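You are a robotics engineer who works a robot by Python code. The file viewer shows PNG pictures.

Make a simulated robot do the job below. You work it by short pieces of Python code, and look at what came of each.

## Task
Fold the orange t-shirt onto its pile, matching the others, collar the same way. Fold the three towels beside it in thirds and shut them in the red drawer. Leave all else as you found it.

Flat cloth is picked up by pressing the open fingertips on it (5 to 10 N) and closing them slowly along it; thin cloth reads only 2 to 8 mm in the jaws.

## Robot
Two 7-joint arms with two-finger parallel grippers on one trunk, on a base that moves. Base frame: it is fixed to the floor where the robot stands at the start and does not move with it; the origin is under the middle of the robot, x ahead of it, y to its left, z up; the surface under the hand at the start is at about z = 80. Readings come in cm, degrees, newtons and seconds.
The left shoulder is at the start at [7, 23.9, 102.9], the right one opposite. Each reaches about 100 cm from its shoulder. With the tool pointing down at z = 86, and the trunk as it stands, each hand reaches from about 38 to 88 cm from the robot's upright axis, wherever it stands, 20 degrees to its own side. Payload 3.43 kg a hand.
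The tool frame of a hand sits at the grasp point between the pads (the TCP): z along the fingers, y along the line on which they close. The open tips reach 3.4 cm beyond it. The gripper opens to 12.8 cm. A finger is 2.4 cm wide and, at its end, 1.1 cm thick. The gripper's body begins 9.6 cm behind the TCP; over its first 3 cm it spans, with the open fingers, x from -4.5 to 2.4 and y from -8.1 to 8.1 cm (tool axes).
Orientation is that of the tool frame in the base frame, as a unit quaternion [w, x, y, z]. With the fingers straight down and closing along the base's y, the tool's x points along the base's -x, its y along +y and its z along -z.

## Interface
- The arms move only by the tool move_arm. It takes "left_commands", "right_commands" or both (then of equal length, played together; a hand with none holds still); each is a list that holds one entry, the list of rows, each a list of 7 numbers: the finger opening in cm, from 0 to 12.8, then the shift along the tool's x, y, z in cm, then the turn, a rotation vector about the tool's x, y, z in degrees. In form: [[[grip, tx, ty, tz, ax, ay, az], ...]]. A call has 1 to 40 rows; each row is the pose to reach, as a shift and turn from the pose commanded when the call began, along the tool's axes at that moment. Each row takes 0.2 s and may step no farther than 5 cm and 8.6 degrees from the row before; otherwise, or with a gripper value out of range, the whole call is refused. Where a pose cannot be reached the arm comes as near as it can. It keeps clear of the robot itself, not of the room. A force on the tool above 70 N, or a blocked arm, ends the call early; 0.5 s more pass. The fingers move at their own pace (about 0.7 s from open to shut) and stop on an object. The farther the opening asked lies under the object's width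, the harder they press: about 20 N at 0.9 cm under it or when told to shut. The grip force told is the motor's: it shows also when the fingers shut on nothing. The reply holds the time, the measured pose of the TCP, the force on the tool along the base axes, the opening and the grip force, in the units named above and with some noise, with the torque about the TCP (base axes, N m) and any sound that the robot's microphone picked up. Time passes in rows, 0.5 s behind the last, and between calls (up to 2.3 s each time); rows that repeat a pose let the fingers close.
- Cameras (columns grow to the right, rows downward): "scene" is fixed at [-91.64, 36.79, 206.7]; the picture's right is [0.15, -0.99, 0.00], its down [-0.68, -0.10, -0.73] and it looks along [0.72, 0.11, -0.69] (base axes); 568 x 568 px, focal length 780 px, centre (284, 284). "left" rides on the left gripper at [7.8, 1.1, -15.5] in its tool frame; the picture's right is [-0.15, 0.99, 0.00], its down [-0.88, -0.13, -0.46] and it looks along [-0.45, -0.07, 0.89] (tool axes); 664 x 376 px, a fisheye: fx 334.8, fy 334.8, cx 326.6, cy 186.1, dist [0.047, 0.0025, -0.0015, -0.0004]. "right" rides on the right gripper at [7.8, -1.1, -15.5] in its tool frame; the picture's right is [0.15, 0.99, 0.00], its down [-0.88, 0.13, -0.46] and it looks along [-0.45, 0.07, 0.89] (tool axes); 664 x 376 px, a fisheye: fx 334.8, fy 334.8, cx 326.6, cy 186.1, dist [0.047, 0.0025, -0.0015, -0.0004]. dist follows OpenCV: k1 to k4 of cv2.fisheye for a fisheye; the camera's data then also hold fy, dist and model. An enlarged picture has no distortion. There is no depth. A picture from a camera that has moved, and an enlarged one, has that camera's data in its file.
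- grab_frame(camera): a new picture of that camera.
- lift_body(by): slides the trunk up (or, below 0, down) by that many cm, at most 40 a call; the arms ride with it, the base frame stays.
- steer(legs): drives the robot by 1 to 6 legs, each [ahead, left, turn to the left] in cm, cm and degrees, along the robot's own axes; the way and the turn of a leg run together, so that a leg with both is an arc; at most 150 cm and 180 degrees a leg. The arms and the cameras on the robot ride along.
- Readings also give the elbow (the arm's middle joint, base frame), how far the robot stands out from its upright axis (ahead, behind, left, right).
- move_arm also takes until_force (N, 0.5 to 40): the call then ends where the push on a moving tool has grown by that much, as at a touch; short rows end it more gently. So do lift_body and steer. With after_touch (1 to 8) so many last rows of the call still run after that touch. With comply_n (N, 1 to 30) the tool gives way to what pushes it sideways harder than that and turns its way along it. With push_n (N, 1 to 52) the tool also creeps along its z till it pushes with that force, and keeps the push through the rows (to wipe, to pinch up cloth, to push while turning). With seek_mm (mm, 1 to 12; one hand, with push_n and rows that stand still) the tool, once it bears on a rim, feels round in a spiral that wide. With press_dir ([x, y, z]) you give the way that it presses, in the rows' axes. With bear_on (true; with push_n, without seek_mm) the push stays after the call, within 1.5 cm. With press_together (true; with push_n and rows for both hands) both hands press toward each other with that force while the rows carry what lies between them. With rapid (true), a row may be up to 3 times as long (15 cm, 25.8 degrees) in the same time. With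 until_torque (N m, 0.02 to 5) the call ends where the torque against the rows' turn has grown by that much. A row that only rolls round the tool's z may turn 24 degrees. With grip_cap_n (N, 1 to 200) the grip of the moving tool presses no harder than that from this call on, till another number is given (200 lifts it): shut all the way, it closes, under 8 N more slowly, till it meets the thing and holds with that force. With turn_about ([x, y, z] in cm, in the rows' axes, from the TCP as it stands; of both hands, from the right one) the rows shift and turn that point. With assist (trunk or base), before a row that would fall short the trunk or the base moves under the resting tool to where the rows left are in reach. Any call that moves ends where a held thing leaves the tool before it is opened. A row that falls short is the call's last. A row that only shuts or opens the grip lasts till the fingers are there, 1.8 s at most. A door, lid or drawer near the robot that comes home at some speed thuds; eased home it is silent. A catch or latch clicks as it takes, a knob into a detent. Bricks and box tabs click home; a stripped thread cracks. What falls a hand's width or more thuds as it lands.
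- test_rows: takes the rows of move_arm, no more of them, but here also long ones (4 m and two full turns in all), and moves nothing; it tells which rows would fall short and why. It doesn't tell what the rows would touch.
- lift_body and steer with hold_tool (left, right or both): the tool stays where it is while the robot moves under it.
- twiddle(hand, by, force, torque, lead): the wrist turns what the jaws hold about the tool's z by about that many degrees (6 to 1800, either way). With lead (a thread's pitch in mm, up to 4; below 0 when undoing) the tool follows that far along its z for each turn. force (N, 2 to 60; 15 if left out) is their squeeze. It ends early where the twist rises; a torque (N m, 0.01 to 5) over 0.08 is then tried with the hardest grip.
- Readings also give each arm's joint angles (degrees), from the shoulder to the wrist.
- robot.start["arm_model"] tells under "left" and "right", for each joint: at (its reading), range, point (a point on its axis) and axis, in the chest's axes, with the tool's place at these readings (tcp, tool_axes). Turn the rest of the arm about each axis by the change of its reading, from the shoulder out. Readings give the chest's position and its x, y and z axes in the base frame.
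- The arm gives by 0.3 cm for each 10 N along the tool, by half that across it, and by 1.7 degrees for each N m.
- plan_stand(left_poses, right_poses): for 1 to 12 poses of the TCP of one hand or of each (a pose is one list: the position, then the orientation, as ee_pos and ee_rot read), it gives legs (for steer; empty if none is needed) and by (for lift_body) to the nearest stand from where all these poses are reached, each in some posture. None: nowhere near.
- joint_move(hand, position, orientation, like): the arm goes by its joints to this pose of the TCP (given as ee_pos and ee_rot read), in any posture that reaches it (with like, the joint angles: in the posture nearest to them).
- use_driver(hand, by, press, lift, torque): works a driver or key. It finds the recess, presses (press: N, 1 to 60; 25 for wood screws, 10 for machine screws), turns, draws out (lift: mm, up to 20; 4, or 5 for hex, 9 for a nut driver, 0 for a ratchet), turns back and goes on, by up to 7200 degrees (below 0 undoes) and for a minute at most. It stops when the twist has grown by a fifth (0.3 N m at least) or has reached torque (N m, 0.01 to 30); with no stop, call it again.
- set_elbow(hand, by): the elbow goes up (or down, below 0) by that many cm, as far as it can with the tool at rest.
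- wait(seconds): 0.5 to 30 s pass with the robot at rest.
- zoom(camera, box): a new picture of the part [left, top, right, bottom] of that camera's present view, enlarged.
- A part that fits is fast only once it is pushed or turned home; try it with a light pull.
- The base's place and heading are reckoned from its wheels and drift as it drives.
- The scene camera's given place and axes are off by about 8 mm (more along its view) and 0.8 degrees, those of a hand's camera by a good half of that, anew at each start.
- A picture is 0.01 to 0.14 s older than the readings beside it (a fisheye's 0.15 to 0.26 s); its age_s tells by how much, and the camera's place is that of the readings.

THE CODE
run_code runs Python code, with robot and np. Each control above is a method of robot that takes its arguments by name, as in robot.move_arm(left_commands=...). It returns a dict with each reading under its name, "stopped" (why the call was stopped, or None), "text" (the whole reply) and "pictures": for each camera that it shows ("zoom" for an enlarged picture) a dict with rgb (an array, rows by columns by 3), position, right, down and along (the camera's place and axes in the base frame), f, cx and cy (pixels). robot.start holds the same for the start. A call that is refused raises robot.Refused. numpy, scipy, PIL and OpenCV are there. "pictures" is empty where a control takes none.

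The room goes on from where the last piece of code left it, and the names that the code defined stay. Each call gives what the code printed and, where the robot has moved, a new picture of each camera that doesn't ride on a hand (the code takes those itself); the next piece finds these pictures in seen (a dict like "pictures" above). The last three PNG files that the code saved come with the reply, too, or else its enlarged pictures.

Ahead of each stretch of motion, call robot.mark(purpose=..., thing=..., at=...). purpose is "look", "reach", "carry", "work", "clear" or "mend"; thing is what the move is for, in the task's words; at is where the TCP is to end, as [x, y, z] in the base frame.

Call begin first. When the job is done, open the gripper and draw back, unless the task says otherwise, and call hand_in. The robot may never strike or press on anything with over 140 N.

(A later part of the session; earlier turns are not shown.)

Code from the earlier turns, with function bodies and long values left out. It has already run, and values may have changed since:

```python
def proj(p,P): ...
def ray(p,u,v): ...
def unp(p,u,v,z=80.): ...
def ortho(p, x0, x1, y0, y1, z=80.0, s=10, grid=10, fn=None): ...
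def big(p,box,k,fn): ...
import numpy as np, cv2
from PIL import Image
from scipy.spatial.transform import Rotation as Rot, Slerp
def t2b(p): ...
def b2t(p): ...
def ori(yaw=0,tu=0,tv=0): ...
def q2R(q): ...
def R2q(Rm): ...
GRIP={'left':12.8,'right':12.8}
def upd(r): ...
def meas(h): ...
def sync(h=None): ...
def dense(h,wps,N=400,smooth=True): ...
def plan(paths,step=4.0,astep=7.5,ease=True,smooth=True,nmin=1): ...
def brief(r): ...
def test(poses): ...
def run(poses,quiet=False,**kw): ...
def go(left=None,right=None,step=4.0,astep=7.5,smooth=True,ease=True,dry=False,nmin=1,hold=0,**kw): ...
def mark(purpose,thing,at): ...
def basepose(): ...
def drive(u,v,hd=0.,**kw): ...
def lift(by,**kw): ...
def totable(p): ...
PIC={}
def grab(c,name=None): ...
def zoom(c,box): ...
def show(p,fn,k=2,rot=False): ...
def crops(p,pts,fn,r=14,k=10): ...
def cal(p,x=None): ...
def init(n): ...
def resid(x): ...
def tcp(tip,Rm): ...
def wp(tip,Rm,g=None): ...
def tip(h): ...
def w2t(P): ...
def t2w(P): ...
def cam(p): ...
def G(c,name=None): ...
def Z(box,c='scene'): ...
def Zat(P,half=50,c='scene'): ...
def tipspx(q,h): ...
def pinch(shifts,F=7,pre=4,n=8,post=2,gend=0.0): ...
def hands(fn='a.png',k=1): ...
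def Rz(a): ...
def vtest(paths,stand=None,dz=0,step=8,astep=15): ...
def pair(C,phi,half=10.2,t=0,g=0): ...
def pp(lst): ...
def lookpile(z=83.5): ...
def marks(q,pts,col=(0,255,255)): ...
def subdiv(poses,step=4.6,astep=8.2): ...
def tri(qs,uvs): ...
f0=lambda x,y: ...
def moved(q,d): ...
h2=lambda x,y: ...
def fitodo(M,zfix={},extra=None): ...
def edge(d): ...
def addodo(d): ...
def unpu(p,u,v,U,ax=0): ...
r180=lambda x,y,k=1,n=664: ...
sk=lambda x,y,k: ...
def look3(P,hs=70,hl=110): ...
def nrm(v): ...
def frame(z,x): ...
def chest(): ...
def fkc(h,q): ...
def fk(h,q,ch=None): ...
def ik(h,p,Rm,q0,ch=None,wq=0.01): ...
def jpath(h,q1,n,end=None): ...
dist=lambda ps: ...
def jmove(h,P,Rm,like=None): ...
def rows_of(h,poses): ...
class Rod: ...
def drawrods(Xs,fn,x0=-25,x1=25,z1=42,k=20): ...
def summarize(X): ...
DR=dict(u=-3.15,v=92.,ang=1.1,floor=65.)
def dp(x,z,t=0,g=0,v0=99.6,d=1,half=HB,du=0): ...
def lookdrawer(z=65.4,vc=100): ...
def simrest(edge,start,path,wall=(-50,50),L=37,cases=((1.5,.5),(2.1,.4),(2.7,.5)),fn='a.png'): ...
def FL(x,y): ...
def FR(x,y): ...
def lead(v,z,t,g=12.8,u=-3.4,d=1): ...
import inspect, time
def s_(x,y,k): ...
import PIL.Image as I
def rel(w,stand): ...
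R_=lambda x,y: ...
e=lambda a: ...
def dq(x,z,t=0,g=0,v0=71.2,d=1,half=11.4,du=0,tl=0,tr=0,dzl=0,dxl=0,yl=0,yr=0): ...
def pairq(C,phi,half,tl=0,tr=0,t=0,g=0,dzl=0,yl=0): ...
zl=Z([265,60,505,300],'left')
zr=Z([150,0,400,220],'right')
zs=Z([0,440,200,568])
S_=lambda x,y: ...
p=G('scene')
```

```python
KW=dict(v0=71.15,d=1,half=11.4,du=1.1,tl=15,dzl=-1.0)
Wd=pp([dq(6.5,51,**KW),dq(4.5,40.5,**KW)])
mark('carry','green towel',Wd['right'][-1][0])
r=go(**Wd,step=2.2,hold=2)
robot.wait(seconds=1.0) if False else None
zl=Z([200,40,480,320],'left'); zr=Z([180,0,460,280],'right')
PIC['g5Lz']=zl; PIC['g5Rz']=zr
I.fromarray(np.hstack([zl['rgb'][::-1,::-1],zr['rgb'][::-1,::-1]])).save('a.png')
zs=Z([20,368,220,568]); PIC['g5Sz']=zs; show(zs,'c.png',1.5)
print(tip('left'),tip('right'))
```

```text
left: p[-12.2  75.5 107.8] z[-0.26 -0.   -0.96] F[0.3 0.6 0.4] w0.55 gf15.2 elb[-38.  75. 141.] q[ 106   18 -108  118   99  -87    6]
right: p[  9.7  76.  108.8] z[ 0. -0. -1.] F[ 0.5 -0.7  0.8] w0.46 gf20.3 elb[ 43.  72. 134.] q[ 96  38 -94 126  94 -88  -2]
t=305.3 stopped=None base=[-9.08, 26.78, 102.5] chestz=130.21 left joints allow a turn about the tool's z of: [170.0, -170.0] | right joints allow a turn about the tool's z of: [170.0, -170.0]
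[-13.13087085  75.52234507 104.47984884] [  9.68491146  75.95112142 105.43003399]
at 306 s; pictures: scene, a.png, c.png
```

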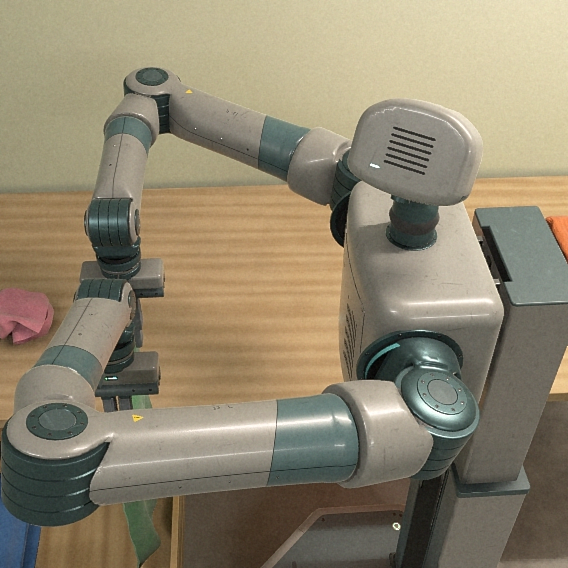

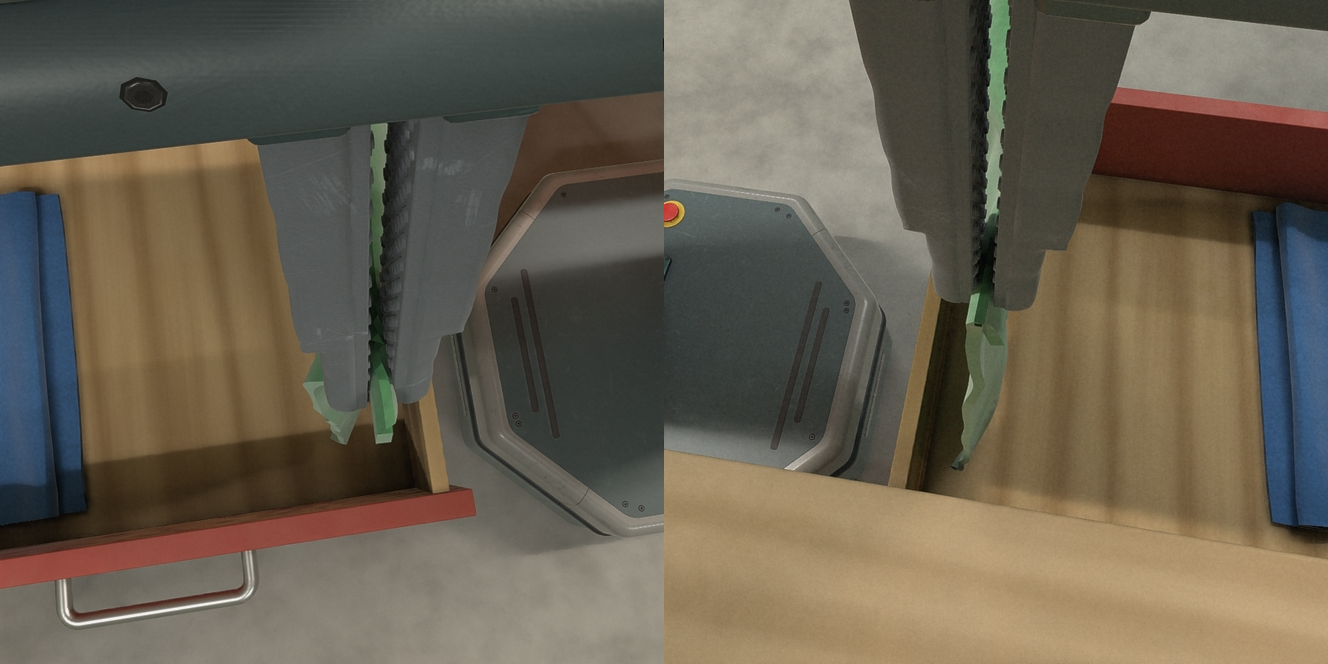

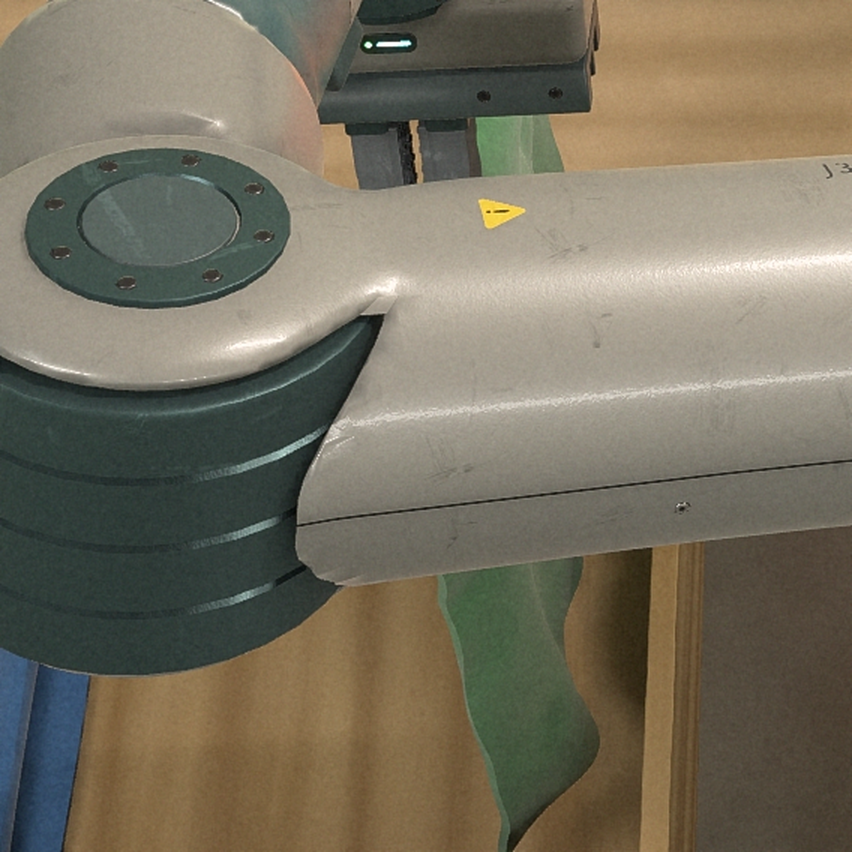

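```python
for z in (68,70,72): print(z,unp(zl,*r180(343,443,1),z),unp(zr,*r180(958-664,468,1),z),unp(zs,*S_(598,750),z)-[0.65,0.3,0],unp(zs,*S_(565,630),z)-[0.65,0.3,0],unp(zs,*S_(583,565),z)-[0.65,0.3,0])
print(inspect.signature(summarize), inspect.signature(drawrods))
def simfull(path,L=36,wall=(0.2,50),cases=((1.5,.5),(2.1,.5)),fn='a.png',land=None):
    ims=[]
    for lg,mu in cases:
        R=Rod(L=L,n=36,lg=lg,mu=1.5); R.t[-3:]-=0.1
        R.follow(land,0.3); R.mu=mu; R.walls=wall; e0=R.X[-1,0]
        o=R.follow([land[-1]]+path,0.25); print(lg,mu,'edge0 %.1f'%e0,summarize(o[-1]))
        drawrods(o,'/tmp/t.png',-4,22,37,16); ims.append(np.array(Image.open('/tmp/t.png')))
    Image.fromarray(np.hstack(ims)).save(fn)
t0=time.time()
simfull([(13.7,27.5,0),(14.3,24,0),(12.7,21.3,0),(7.7,17.6,0),(1.7,13,0),(1.4,10.6,0),(3.5,8.3,0),(7,5.8,0),(9.5,3.6,0)],land=[(0.6,36.5,0),(2.8,34.5,0),(8.2,31.8,0)])
print(time.time()-t0)
```

```text
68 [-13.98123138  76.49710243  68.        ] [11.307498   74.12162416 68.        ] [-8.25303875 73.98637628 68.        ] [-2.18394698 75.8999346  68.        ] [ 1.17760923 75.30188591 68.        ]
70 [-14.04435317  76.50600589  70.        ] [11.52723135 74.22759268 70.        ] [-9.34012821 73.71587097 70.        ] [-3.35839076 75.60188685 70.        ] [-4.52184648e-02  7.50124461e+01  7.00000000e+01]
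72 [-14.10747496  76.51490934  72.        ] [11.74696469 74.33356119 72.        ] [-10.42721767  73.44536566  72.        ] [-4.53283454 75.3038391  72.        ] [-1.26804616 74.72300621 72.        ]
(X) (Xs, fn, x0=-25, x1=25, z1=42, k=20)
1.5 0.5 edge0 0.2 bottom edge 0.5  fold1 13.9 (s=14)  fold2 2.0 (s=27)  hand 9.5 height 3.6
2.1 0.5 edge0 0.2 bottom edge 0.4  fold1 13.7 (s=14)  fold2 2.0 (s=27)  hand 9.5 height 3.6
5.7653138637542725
at 306 s; pictures: t.png, a.png
```

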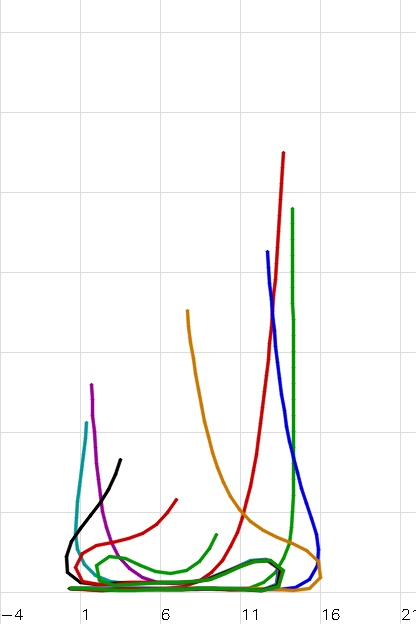

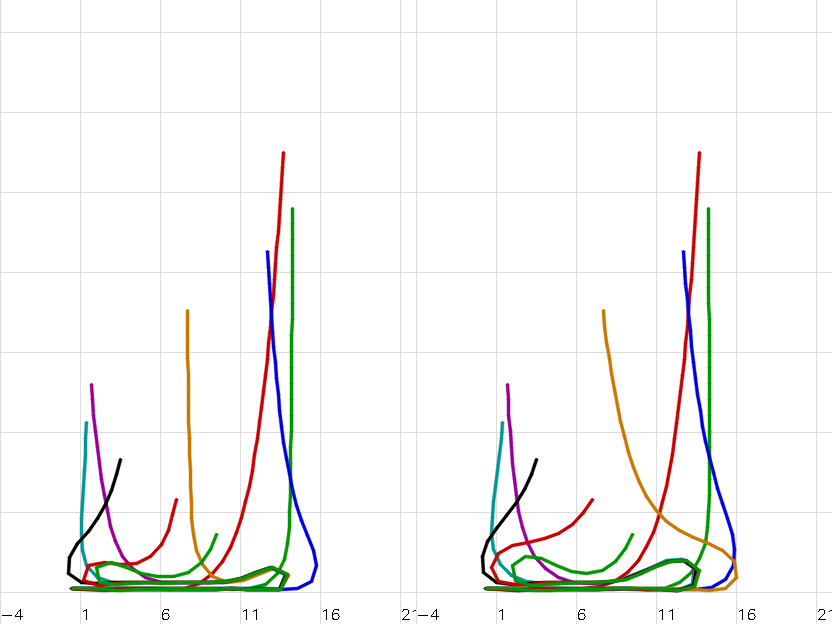

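```python
KW=dict(v0=71.15,d=1,half=11.4,du=0.6,tl=15,dzl=-1.5)
Wd=pp([dq(x,z,**KW) for x,z in [(1.3,38.6),(1.0,36.8),(2.6,35.1),(5.5,33.3),(9.0,31.0)]])
mark('work','green towel',Wd['right'][-1][0])
r=go(**Wd,step=1.0)
def look2(n,bl=[200,40,480,320],br=[180,0,460,280],bs=[20,368,220,568]):
    global zl,zr,zs
    zl=Z(bl,'left'); zr=Z(br,'right')
    PIC[n+'L']=zl; PIC[n+'R']=zr
    I.fromarray(np.hstack([zl['rgb'][::-1,::-1],zr['rgb'][::-1,::-1]])).save('a.png')
    if bs: zs=Z(bs); PIC[n+'S']=zs; show(zs,'c.png',1.5)
    print(tip('left').round(2),tip('right').round(2))
look2('g6')
```

```text
left: p[-12.8  80.   97.7] z[-0.26 -0.   -0.96] F[-0.3 -0.4  0.2] w0.55 gf14.6 elb[-38.  76. 134.] q[  97   17 -114  108   89  -83    1]
right: p[ 9.1 80.4 99.3] z[ 0. -0. -1.] F[-0.6 -0.3 -0.1] w0.46 gf19.6 elb[ 42.  73. 128.] q[ 88  35 -99 116  84 -82  -8]
t=310.3 stopped=None base=[-9.08, 26.78, 102.5] chestz=130.15 left joints allow a turn about the tool's z of: [170.0, -170.0] | right joints allow a turn about the tool's z of: [180.0, -160.0]
[-13.7   79.96  94.46] [ 9.1  80.42 95.92]
at 311 s; pictures: scene, a.png, c.png
```

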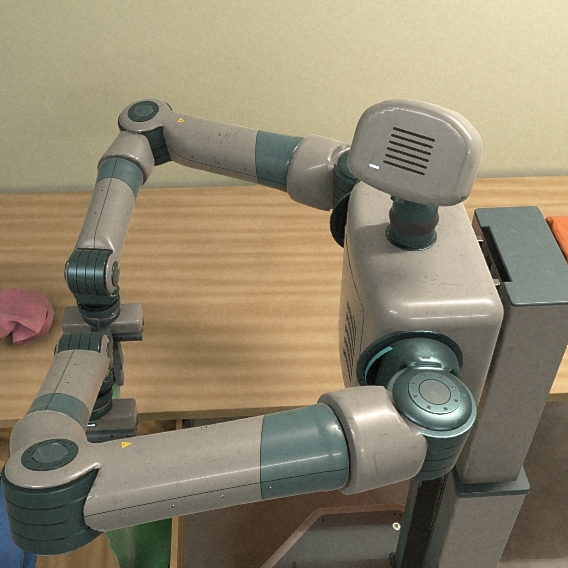

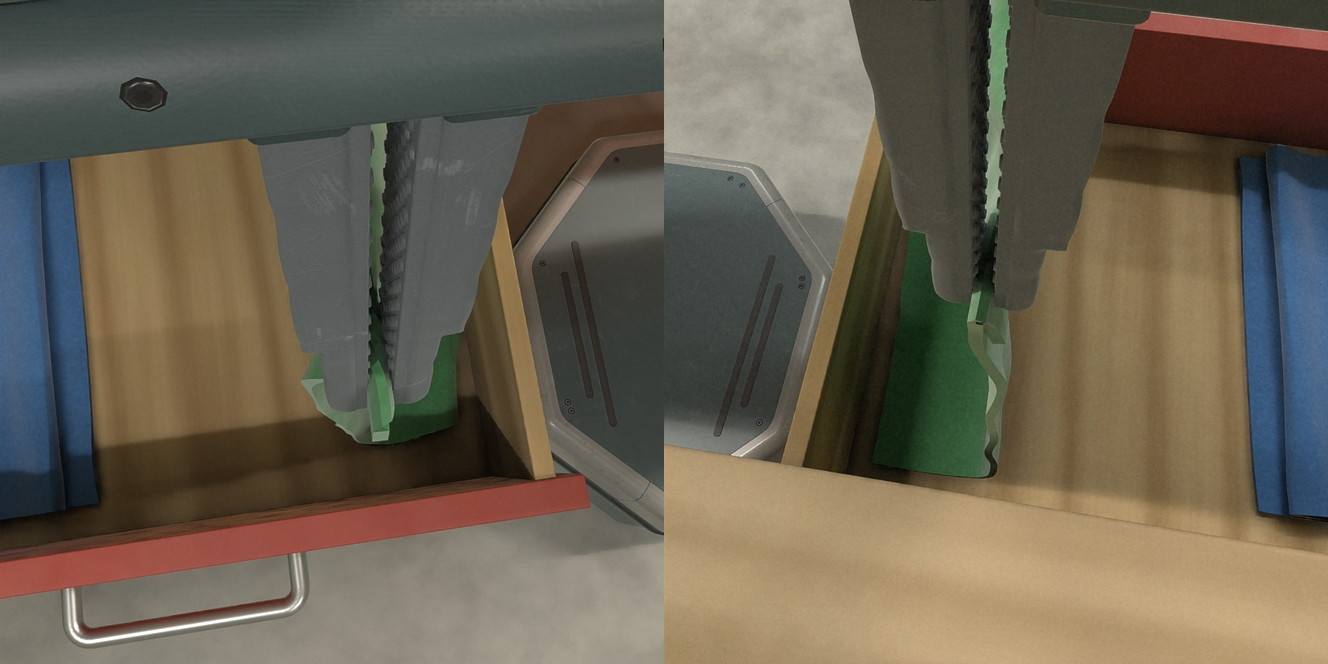

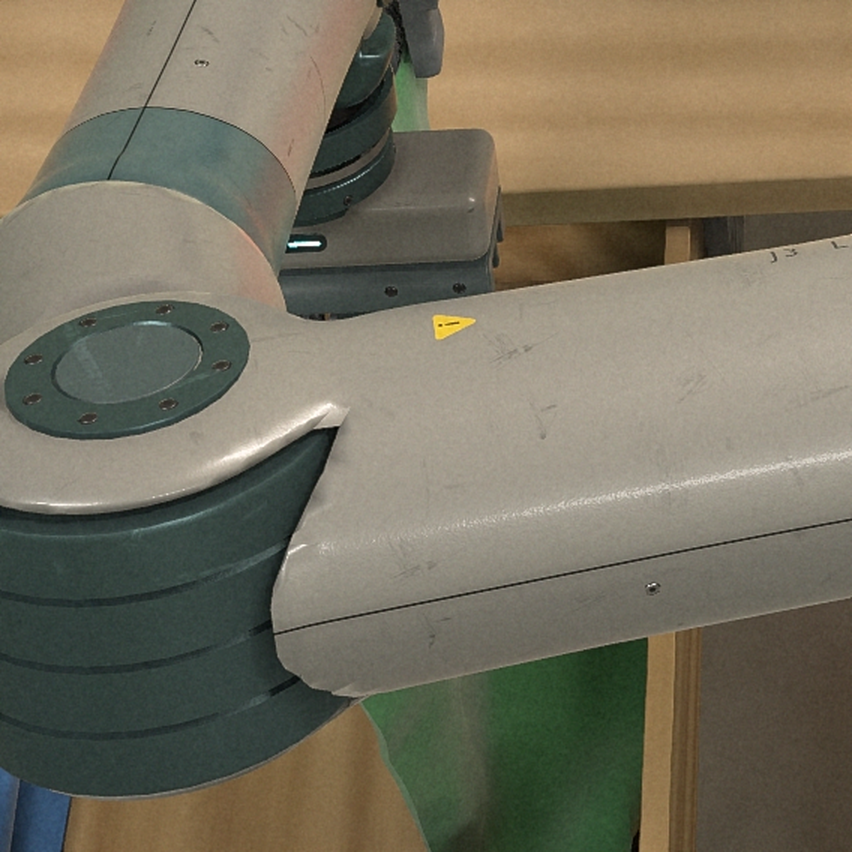

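```python
def dloc(P):
    q=Rz(-DR['ang'])@(np.array(P)-[DR['u'],DR['v'],DR['floor']]); return np.round([q[0]+DR['u'],q[1]+DR['v']-71.15,q[2]],2)
print('R corner',dloc(unp(zr,*r180(873-664,463,1),65.45)),'edge',dloc(unp(zr,*r180(908-664,235,1),65.45)),'bend',dloc(unp(zr,*r180(985-664,477,1),65.6)),dloc(unp(zr,*r180(997-664,465,1),67.5)))
print('L corner',dloc(unp(zl,*r180(455,426,1),65.45)),'edge',dloc(unp(zl,*r180(458,340,1),65.45)),'bend',dloc(unp(zl,*r180(375,444,1),65.6)),dloc(unp(zl,*r180(350,437,1),68)))
print('wall foot',dloc(unp(zr,*r180(848-664,472,1),65)),dloc(unp(zl,*r180(488,478,1),65)))
a=Z([270,100,400,230],'left'); b=Z([290,50,420,180],'right')
I.fromarray(np.hstack([a['rgb'][::-1,::-1],b['rgb'][::-1,::-1]])).save('a.png')
```

```text
R corner [11.8   1.78  0.45] edge [-5.29  0.75  0.45] bend [11.55  9.4   0.6 ] [10.91 10.08  2.5 ]
L corner [-14.95   2.15   0.45] edge [-8.97  0.91  0.45] bend [-15.38   7.87   0.6 ] [-14.76   9.55   3.  ]
wall foot [12.57  0.15  0.  ] [-18.78   0.4    0.  ]
at 311 s; pictures: a.png
```

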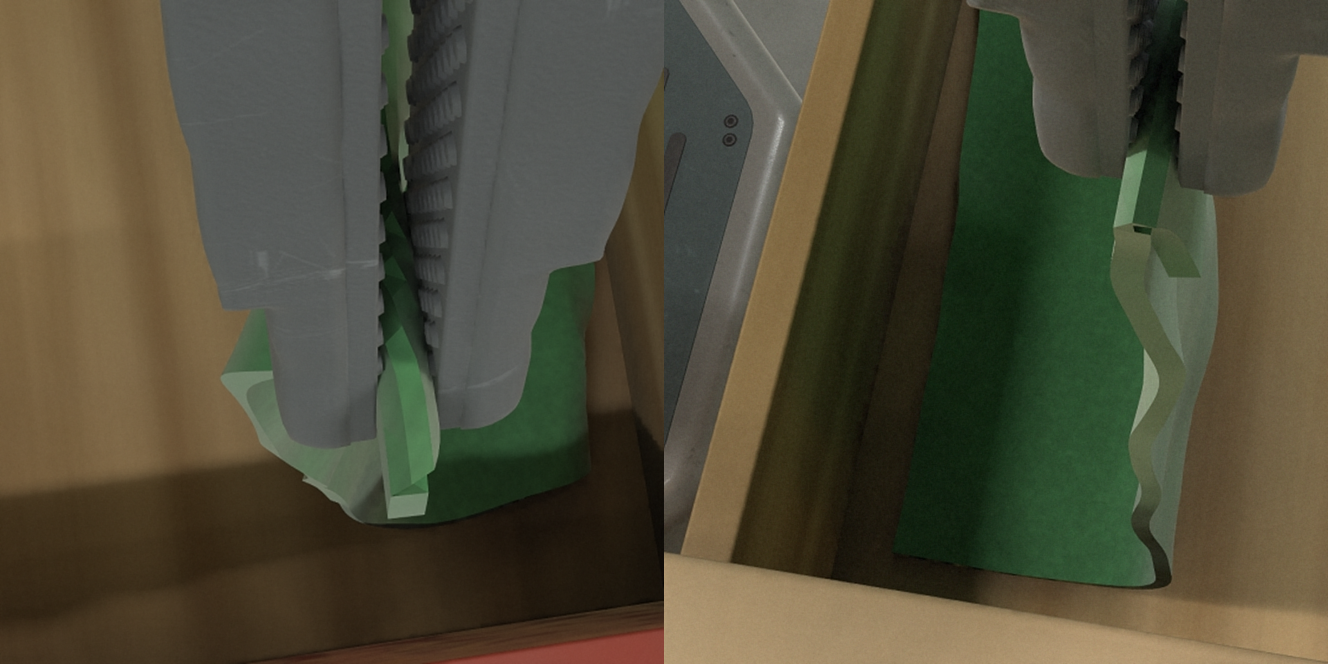

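```python
land=[(2.2,38.8,0),(4.4,36.8,0),(8,33.8,0),(9,31,0)]
def sim2(path,L,land,wall=(0.2,50),cases=((1.5,.5),(2.1,.5),(2.6,.5)),fn='a.png',draw=True):
    ims=[]
    for lg,mu in cases:
        R=Rod(L=L,n=int(round(L)),lg=lg,mu=1.5); R.t[-3:]-=0.1
        R.follow(land,0.3); R.mu=mu; R.walls=wall; e0=R.X[-1,0]
        o=R.follow([land[-1]]+path,0.25); print(lg,mu,'edge0 %.1f'%e0,summarize(o[-3]),'|',summarize(o[-1]))
        drawrods(o,'/tmp/t.png',-4,22,37,16); ims.append(np.array(Image.open('/tmp/t.png')))
    Image.fromarray(np.hstack(ims)).save(fn)
sim2([(13.5,29.5,0),(15,27,0),(13.5,24.3,0),(8,19.8,0),(1.7,14.6,0),(1.4,12,0),(3.7,9.4,0),(7.5,6.3,0),(10,3.6,0)],38.3,land)
sim2([(13.5,29.5,0),(15,27.5,0),(13.5,25,0),(8,20.5,0),(1.7,15.2,0),(1.4,12.6,0),(3.7,10,0),(7.5,6.6,0),(10,3.6,0)],38.3,land,fn='b.png')
```

```text
1.5 0.5 edge0 1.8 bottom edge 1.7  fold1 14.8 (s=13)  fold2 0.2 (s=29)  hand 3.7 height 9.4 | bottom edge 1.7  fold1 14.8 (s=13)  fold2 1.7 (s=28)  hand 10.0 height 3.6
2.1 0.5 edge0 1.7 bottom edge 1.6  fold1 14.5 (s=13)  fold2 0.1 (s=29)  hand 3.7 height 9.4 | bottom edge 1.7  fold1 14.7 (s=13)  fold2 1.6 (s=28)  hand 10.0 height 3.6
2.6 0.5 edge0 1.7 bottom edge 1.6  fold1 14.4 (s=13)  fold2 0.1 (s=30)  hand 3.7 height 9.4 | bottom edge 1.7  fold1 14.6 (s=14)  fold2 1.5 (s=28)  hand 10.0 height 3.6
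1.5 0.5 edge0 1.8 bottom edge 1.7  fold1 14.6 (s=13)  fold2 0.1 (s=28)  hand 3.7 height 10.0 | bottom edge 1.8  fold1 14.7 (s=13)  fold2 1.2 (s=27)  hand 10.0 height 3.6
2.1 0.5 edge0 1.7 bottom edge 1.6  fold1 14.3 (s=13)  fold2 0.1 (s=29)  hand 3.7 height 10.0 | bottom edge 1.7  fold1 14.5 (s=13)  fold2 1.3 (s=27)  hand 10.0 height 3.6
2.6 0.5 edge0 1.7 bottom edge 1.6  fold1 14.1 (s=13)  fold2 -0.0 (s=29)  hand 3.7 height 10.0 | bottom edge 1.8  fold1 14.4 (s=13)  fold2 1.3 (s=28)  hand 10.0 height 3.6
at 311 s; pictures: a.png, t.png, b.png
```

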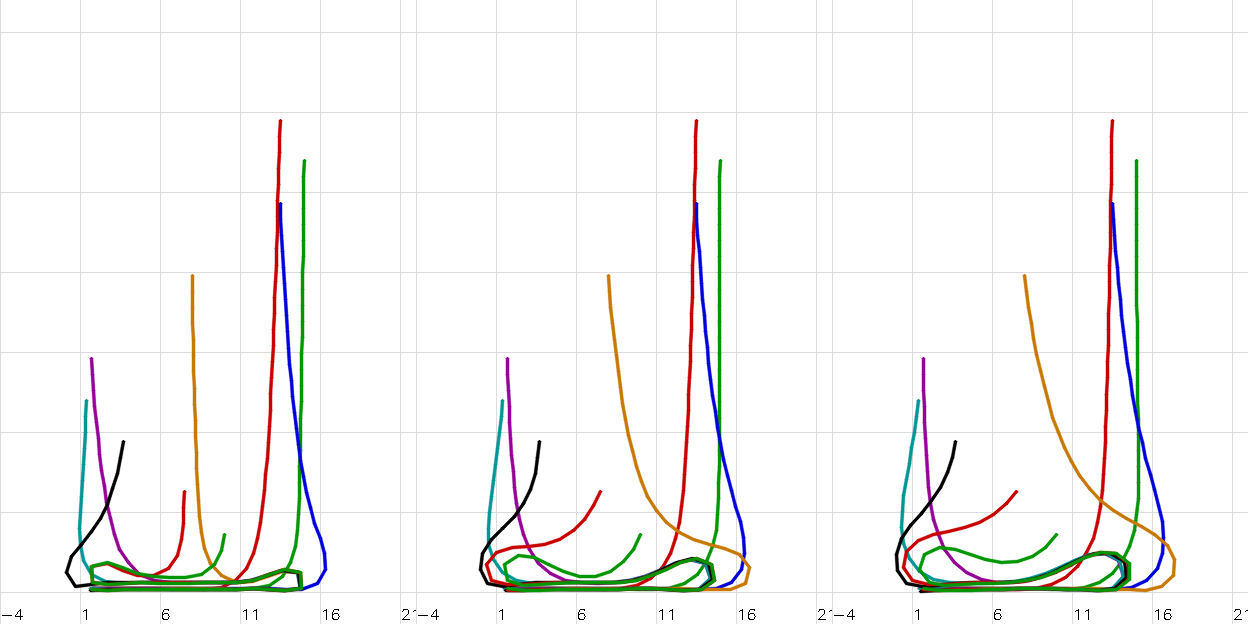

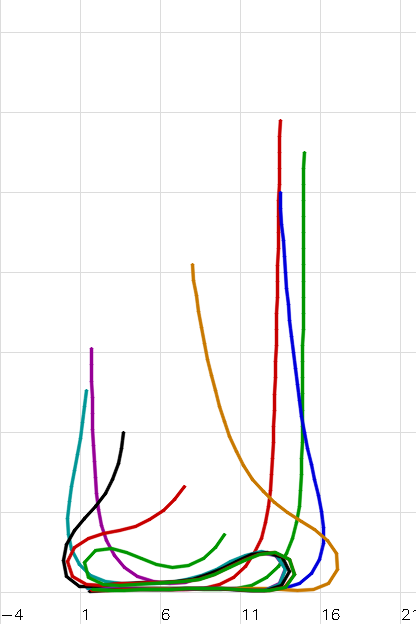

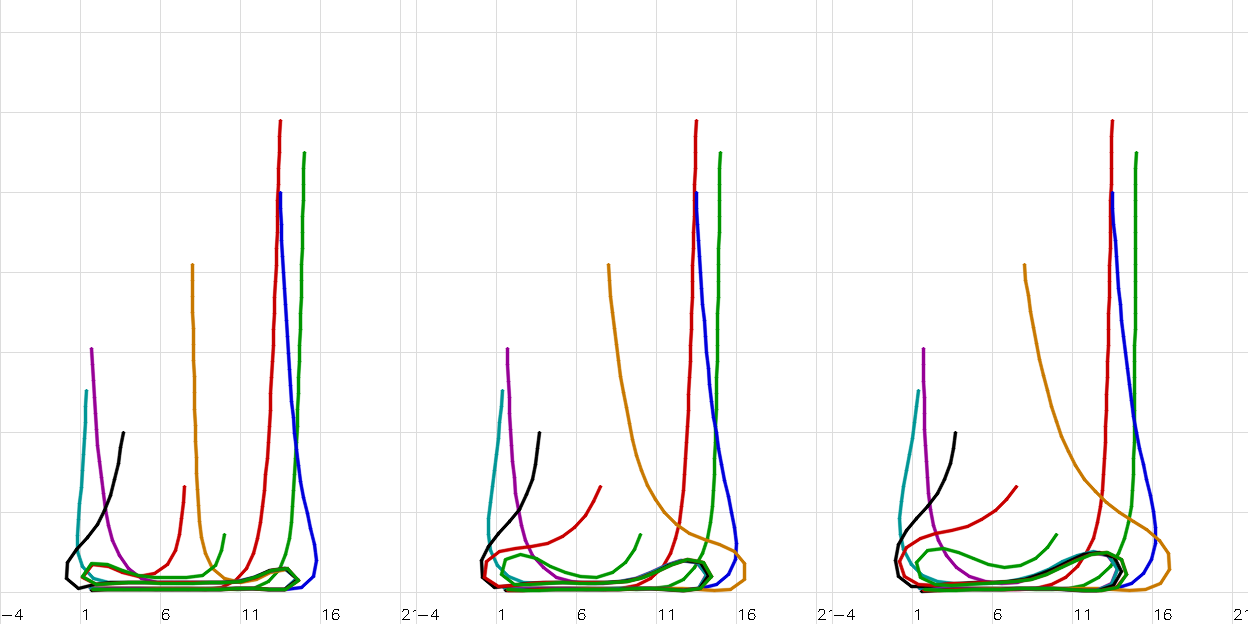

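```python
KW=dict(v0=71.15,d=1,half=11.4,du=0.6,tl=15,dzl=-1.8)
Wd=pp([dq(x,z,**KW) for x,z in [(13.3,29.5),(15,27.4),(13.5,24.9),(8,20.4),(2.0,15.2)]])
mark('work','green towel',Wd['right'][-1][0])
r=go(**Wd,step=1.2)
look2('g7',bs=None)
```

```text
left: p[-12.7  73.1  81.6] z[-0.26 -0.   -0.96] F[0.1 0.5 0.9] w0.55 gf14.4 elb[-35.  76. 122.] q[  81   13 -123  108   72  -76   12]
right: p[ 9.3 73.4 83.6] z[ 0.  0. -1.] F[-0.1  0.5 -0.5] w0.46 gf20.1 elb[ 41.  71. 118.] q[  72   34 -108  119   63  -74    1]
t=316.5 stopped=None base=[-9.08, 26.78, 102.5] chestz=130.22 left joints allow a turn about the tool's z of: [190.0, -180.0] | right joints allow a turn about the tool's z of: [200.0, -190.0]
[-13.6   73.08  78.37] [ 9.27 73.38 80.15]
at 316 s; pictures: scene, a.png
```

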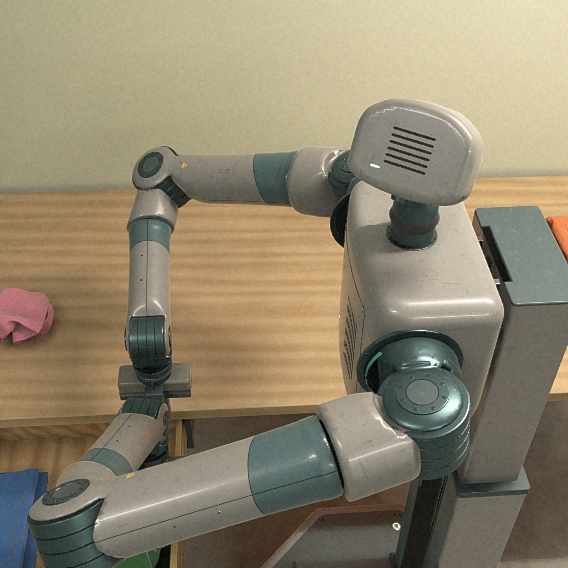

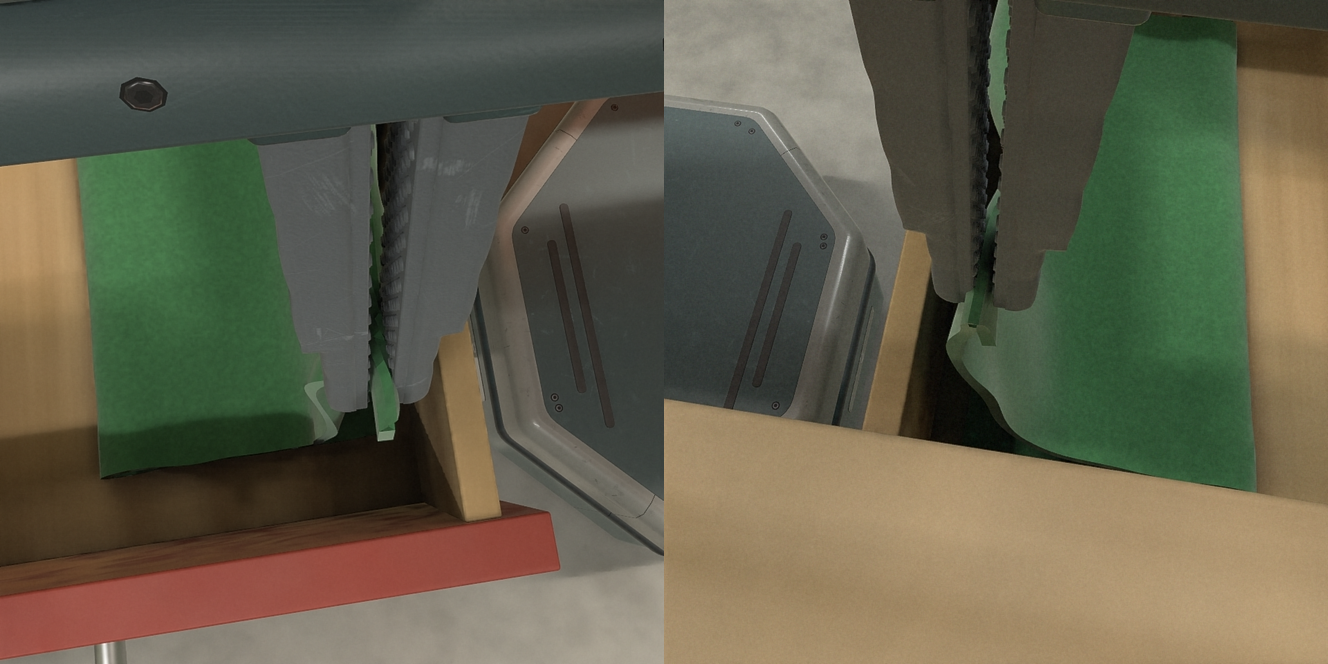

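```python
print(tip('left').round(2), tip('right').round(2), GRIP)
print('fold1 L',dloc(unp(zl,*r180(101,476,1),66.2)),dloc(unp(zl,*r180(80,165,1),66.2)))
print('fold1 R',dloc(unp(zr,*r180(1257-664,488,1),66.2)),dloc(unp(zr,*r180(1237-664,30,1),66.2)))
print('right edge',dloc(unp(zr,*r180(1030-664,445,1),66.2)),dloc(unp(zr,*r180(1100-664,464,1),66)),'left edge',dloc(unp(zl,*r180(250,453,1),66)),dloc(unp(zl,*r180(320,443,1),67)))
a=Z([240,60,440,260],'left'); b=Z([240,30,440,230],'right')
I.fromarray(np.hstack([a['rgb'][::-1,::-1],b['rgb'][::-1,::-1]])).save('a.png')
```

```text
[-13.6   73.08  78.37] [ 9.27 73.38 80.15] {'left': 0.0, 'right': 0.0}
fold1 L [-15.49  14.12   1.2 ] [-0.48 14.16  1.2 ]
fold1 R [11.96 14.53  1.2 ] [-14.48  14.21   1.2 ]
right edge [11.66  4.46  1.2 ] [11.97  7.67  1.  ] left edge [-15.42   7.48   1.  ] [-15.46   4.25   2.  ]
at 317 s; pictures: a.png
```

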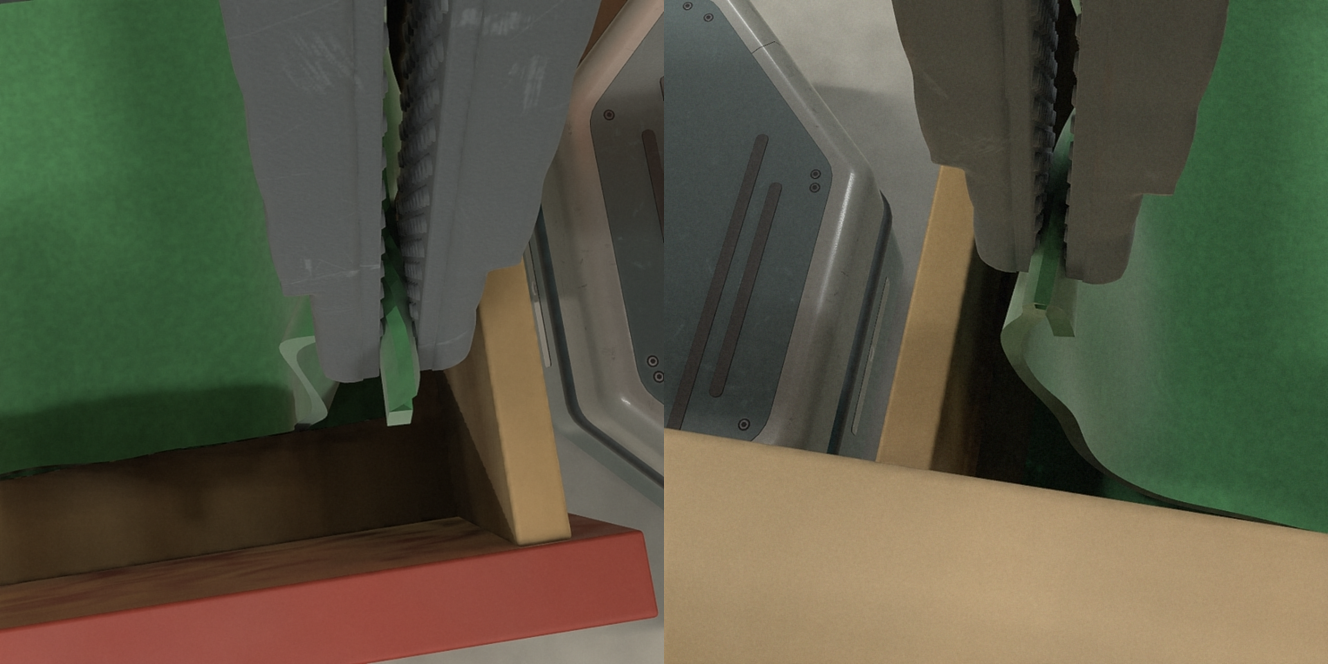

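```python
K0=dict(v0=71.15,d=1,half=11.4,du=0.6,tl=15)
Wd=pp([dq(2.0,13.0,0,dzl=-1.8,**K0),dq(4.0,10.2,-4,dzl=-1.7,dxl=-0.4,**K0),dq(7.0,7.0,-11,dzl=-1.2,dxl=-1.1,**K0),dq(8.8,4.4,-18,dzl=-0.5,dxl=-1.7,**K0)])
mark('work','green towel',Wd['right'][-1][0])
t_=go(**Wd,dry=True)
if 'every row is in reach' in t_['text']:
    r=go(**Wd,step=1.0,astep=2.5)
    look2('g8',bs=None)
```

```text
5 rows: every row is in reach
left: p[-12.8  79.2  72. ] z[-0.25 -0.3  -0.92] F[ 0.8 -0.3  2. ] w0.55 gf14.9 elb[-31.  74. 114.] q[  70    8 -120   71   91  -74  -26]
right: p[ 9.1 81.2 72.6] z[ 0.   -0.31 -0.95] F[-0.7  0.   0.5] w0.44 gf20.6 elb[ 34.  72. 112.] q[  65   23 -105   77   87  -71  -34]
t=320.3 stopped=None base=[-9.08, 26.78, 102.5] chestz=130.15 left joints allow a turn about the tool's z of: [140.0, -200.0] | right joints allow a turn about the tool's z of: [210.0, -130.0]
[-13.7   78.14  68.87] [ 9.09 80.16 69.31]
at 320 s; pictures: scene, a.png
```

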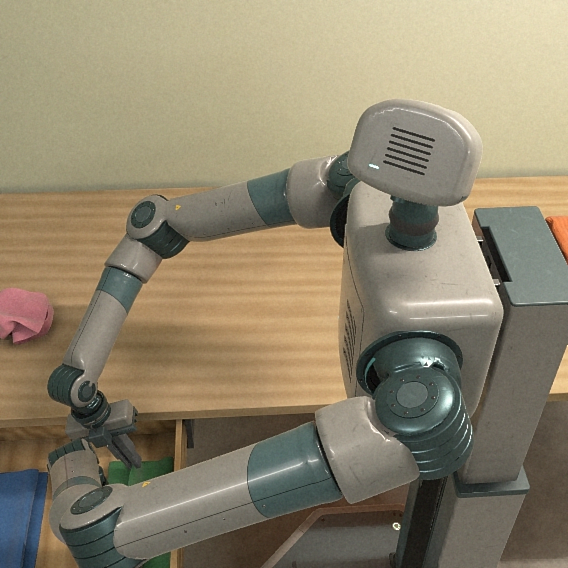

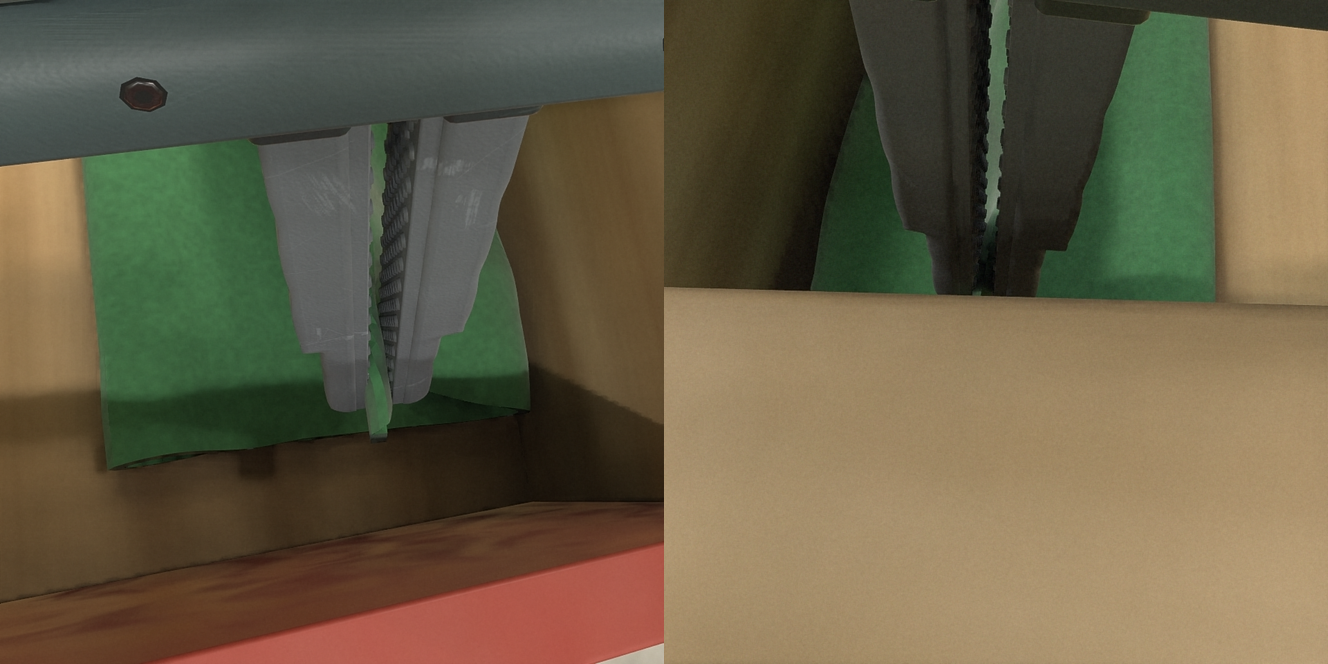

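```python
for z in (66.5,67.5):
    print('fold2 L',[dloc(unp(zl,*r180(*q,1),z)) for q in [(529,410),(520,290),(497,232)]])
    print('fold2 R',[dloc(unp(zr,*r180(q[0]-664,q[1],1),z)) for q in [(815,285),(835,170),(862,85)]])
print('fold1',dloc(unp(zl,*r180(108,468,1),66)),dloc(unp(zr,*r180(1216-664,295,1),66)))
a=Z([240,90,410,260],'left'); b=Z([260,60,430,230],'right')
br=lambda x:np.clip((x/255.)**0.7*255,0,255).astype(np.uint8)
I.fromarray(br(np.hstack([a['rgb'][::-1,::-1],b['rgb'][::-1,::-1]]))).save('a.png')
zs=Z([70,420,200,568]); show(zs,'b.png',1.5)
```

```text
fold2 L [array([-15.62,   0.67,   1.5 ]), array([-11.26,   0.07,   1.5 ]), array([-8.99,  0.56,  1.5 ])]
fold2 R [array([8.61, 1.23, 1.5 ]), array([3.66, 0.68, 1.5 ]), array([-0.6 ,  0.82,  1.5 ])]
fold2 L [array([-15.67,   1.33,   2.5 ]), array([-11.51,   0.75,   2.5 ]), array([-9.35,  1.22,  2.5 ])]
fold2 R [array([9.01, 1.93, 2.5 ]), array([4.32, 1.41, 2.5 ]), array([0.27, 1.54, 2.5 ])]
fold1 [-15.66  14.6    1.  ] [ 8.44 14.99  1.  ]
at 320 s; pictures: a.png, b.png
```

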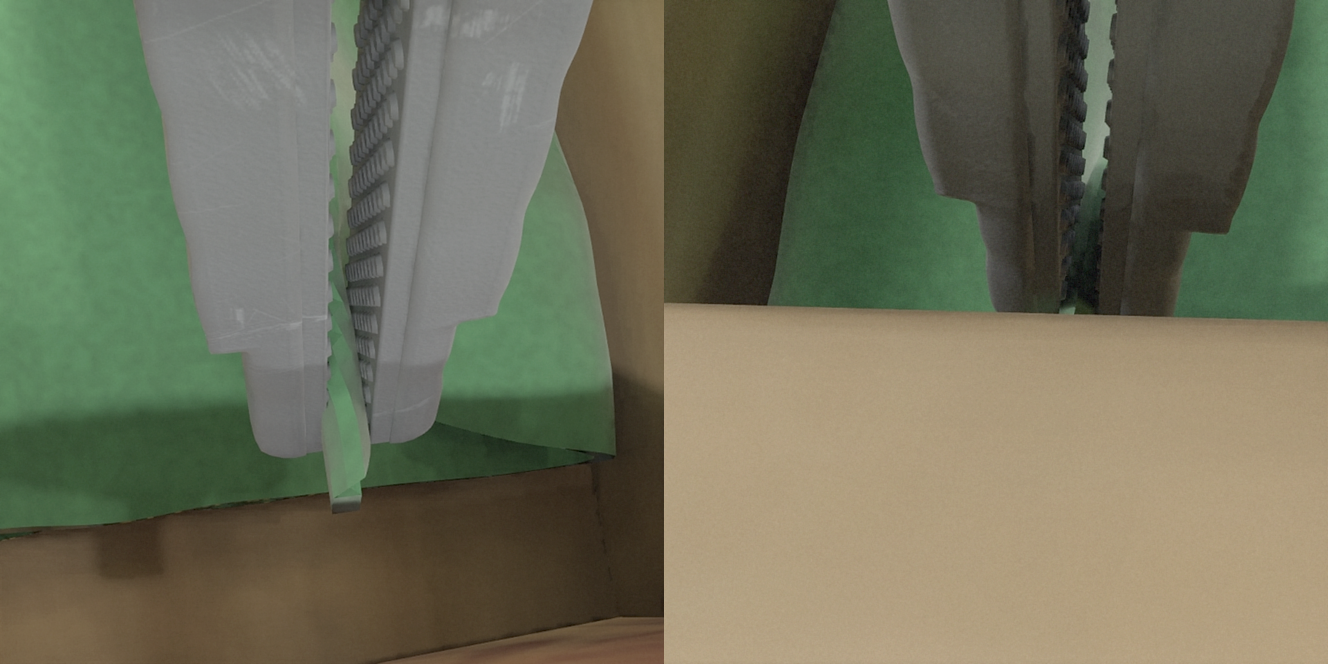

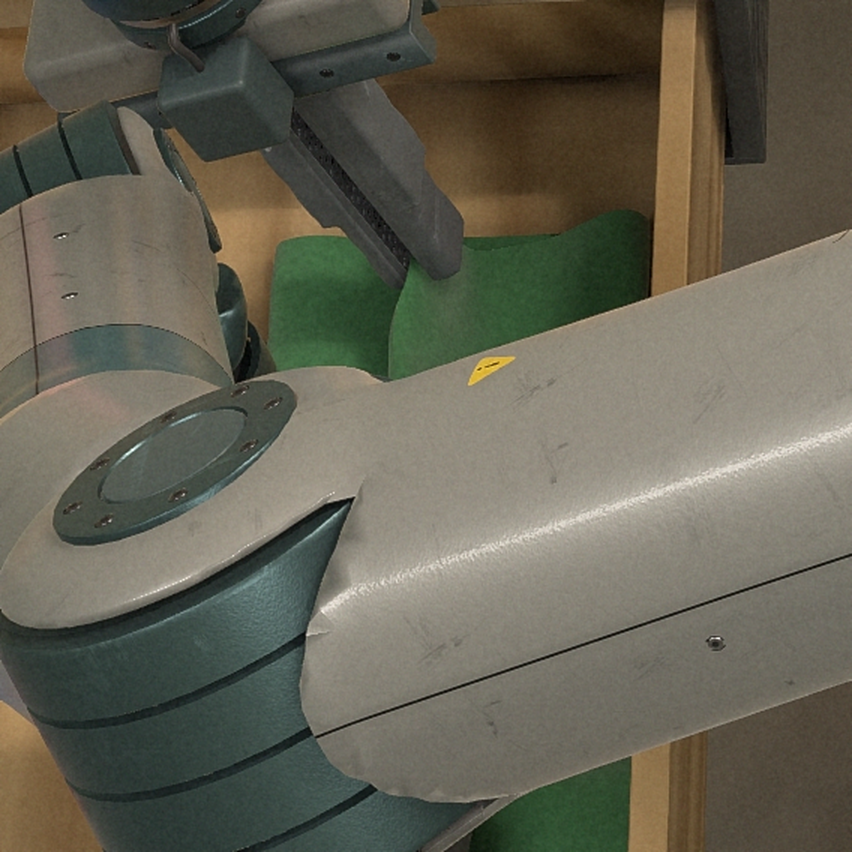

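```python
K1=dict(v0=71.15,d=1,half=11.5,du=0.5)
Wd=pp([dq(9.4,3.5,10,tl=8,dzl=0,dxl=-1.7,**K1)])
mark('work','green towel',Wd['right'][-1][0])
t_=go(**Wd,dry=True)
if 'every row is in reach' in t_['text']:
    r=go(**Wd,step=1.0,astep=5)
    Wd=pp([dq(9.7,3.6,10,g=2.0,tl=8,dxl=-1.6,**K1),dq(10.2,4.2,10,g=4.0,tl=8,dxl=-1.4,**K1),dq(10.2,7,8,g=4.5,tl=6,dxl=-1.2,**K1),dq(10.2,17,0,g=5,tl=0,v0=71.15,d=1,half=11.5,du=-1.0)])
    mark('clear','green towel',Wd['right'][-1][0])
    ps={h:[Wd[h][0],Wd[h][1],Wd[h][2]] for h in Wd}
    a,b=Wd['left'][2],Wd['left'][3]
    def seg(a,b,ts):
        sl=Slerp([0,1],Rot.from_matrix([a[1],b[1]]))
        return [(a[0]+(b[0]-a[0])*t,sl(t).as_matrix(),a[2]+(b[2]-a[2])*t) for t in ts]
    for h in ps: ps[h]+=seg(Wd[h][2],Wd[h][3],[0.35,0.7,0.93,1.0])
    r=run(ps)
    l,rr=lookdrawer(66.3,85)
    look2('g9',bs=None)
```

```text
5 rows: every row is in reach
left: p[-13.5  78.2  71.8] z[-0.14  0.17 -0.98] F[-0.   0.4 -0.7] w0.55 gf15.2 elb[-37.  73. 115.] q[  71   16 -124   98   52  -66   12]
right: p[ 9.1 80.2 71.8] z[-0.01  0.17 -0.98] F[ 0.3 -0.1 -0.5] w0.46 gf19.7 elb[ 38.  70. 112.] q[  64   30 -111  101   46  -62   -1]
t=322.2 stopped=None base=[-9.08, 26.78, 102.5] chestz=130.13 left joints allow a turn about the tool's z of: [200.0, -240.0] | right joints allow a turn about the tool's z of: [250.0, -190.0]
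left: p[-15.5  81.1  85.4] z[-0.  0. -1.] F[ 0.6 -0.1 -0.2] w4.81 gf0.0 elb[-44.  73. 125.] q[  84   26 -117  105   76  -64   -6]
right: p[ 7.5 81.5 85.3] z[-0.   -0.01 -1.  ] F[-0.3 -0.5 -0.5] w4.88 gf0.1 elb[ 38.  73. 121.] q[  77   30 -106  106   72  -71  -10]
t=324.0 stopped=None base=[-9.08, 26.78, 102.5] chestz=130.27 left joints allow a turn about the tool's z of: [160.0, -190.0] | right joints allow a turn about the tool's z of: [190.0, -160.0]
[-15.46  81.16  81.95] [ 7.53 81.52 81.91]
at 324 s; pictures: scene, c.png, a.png
```

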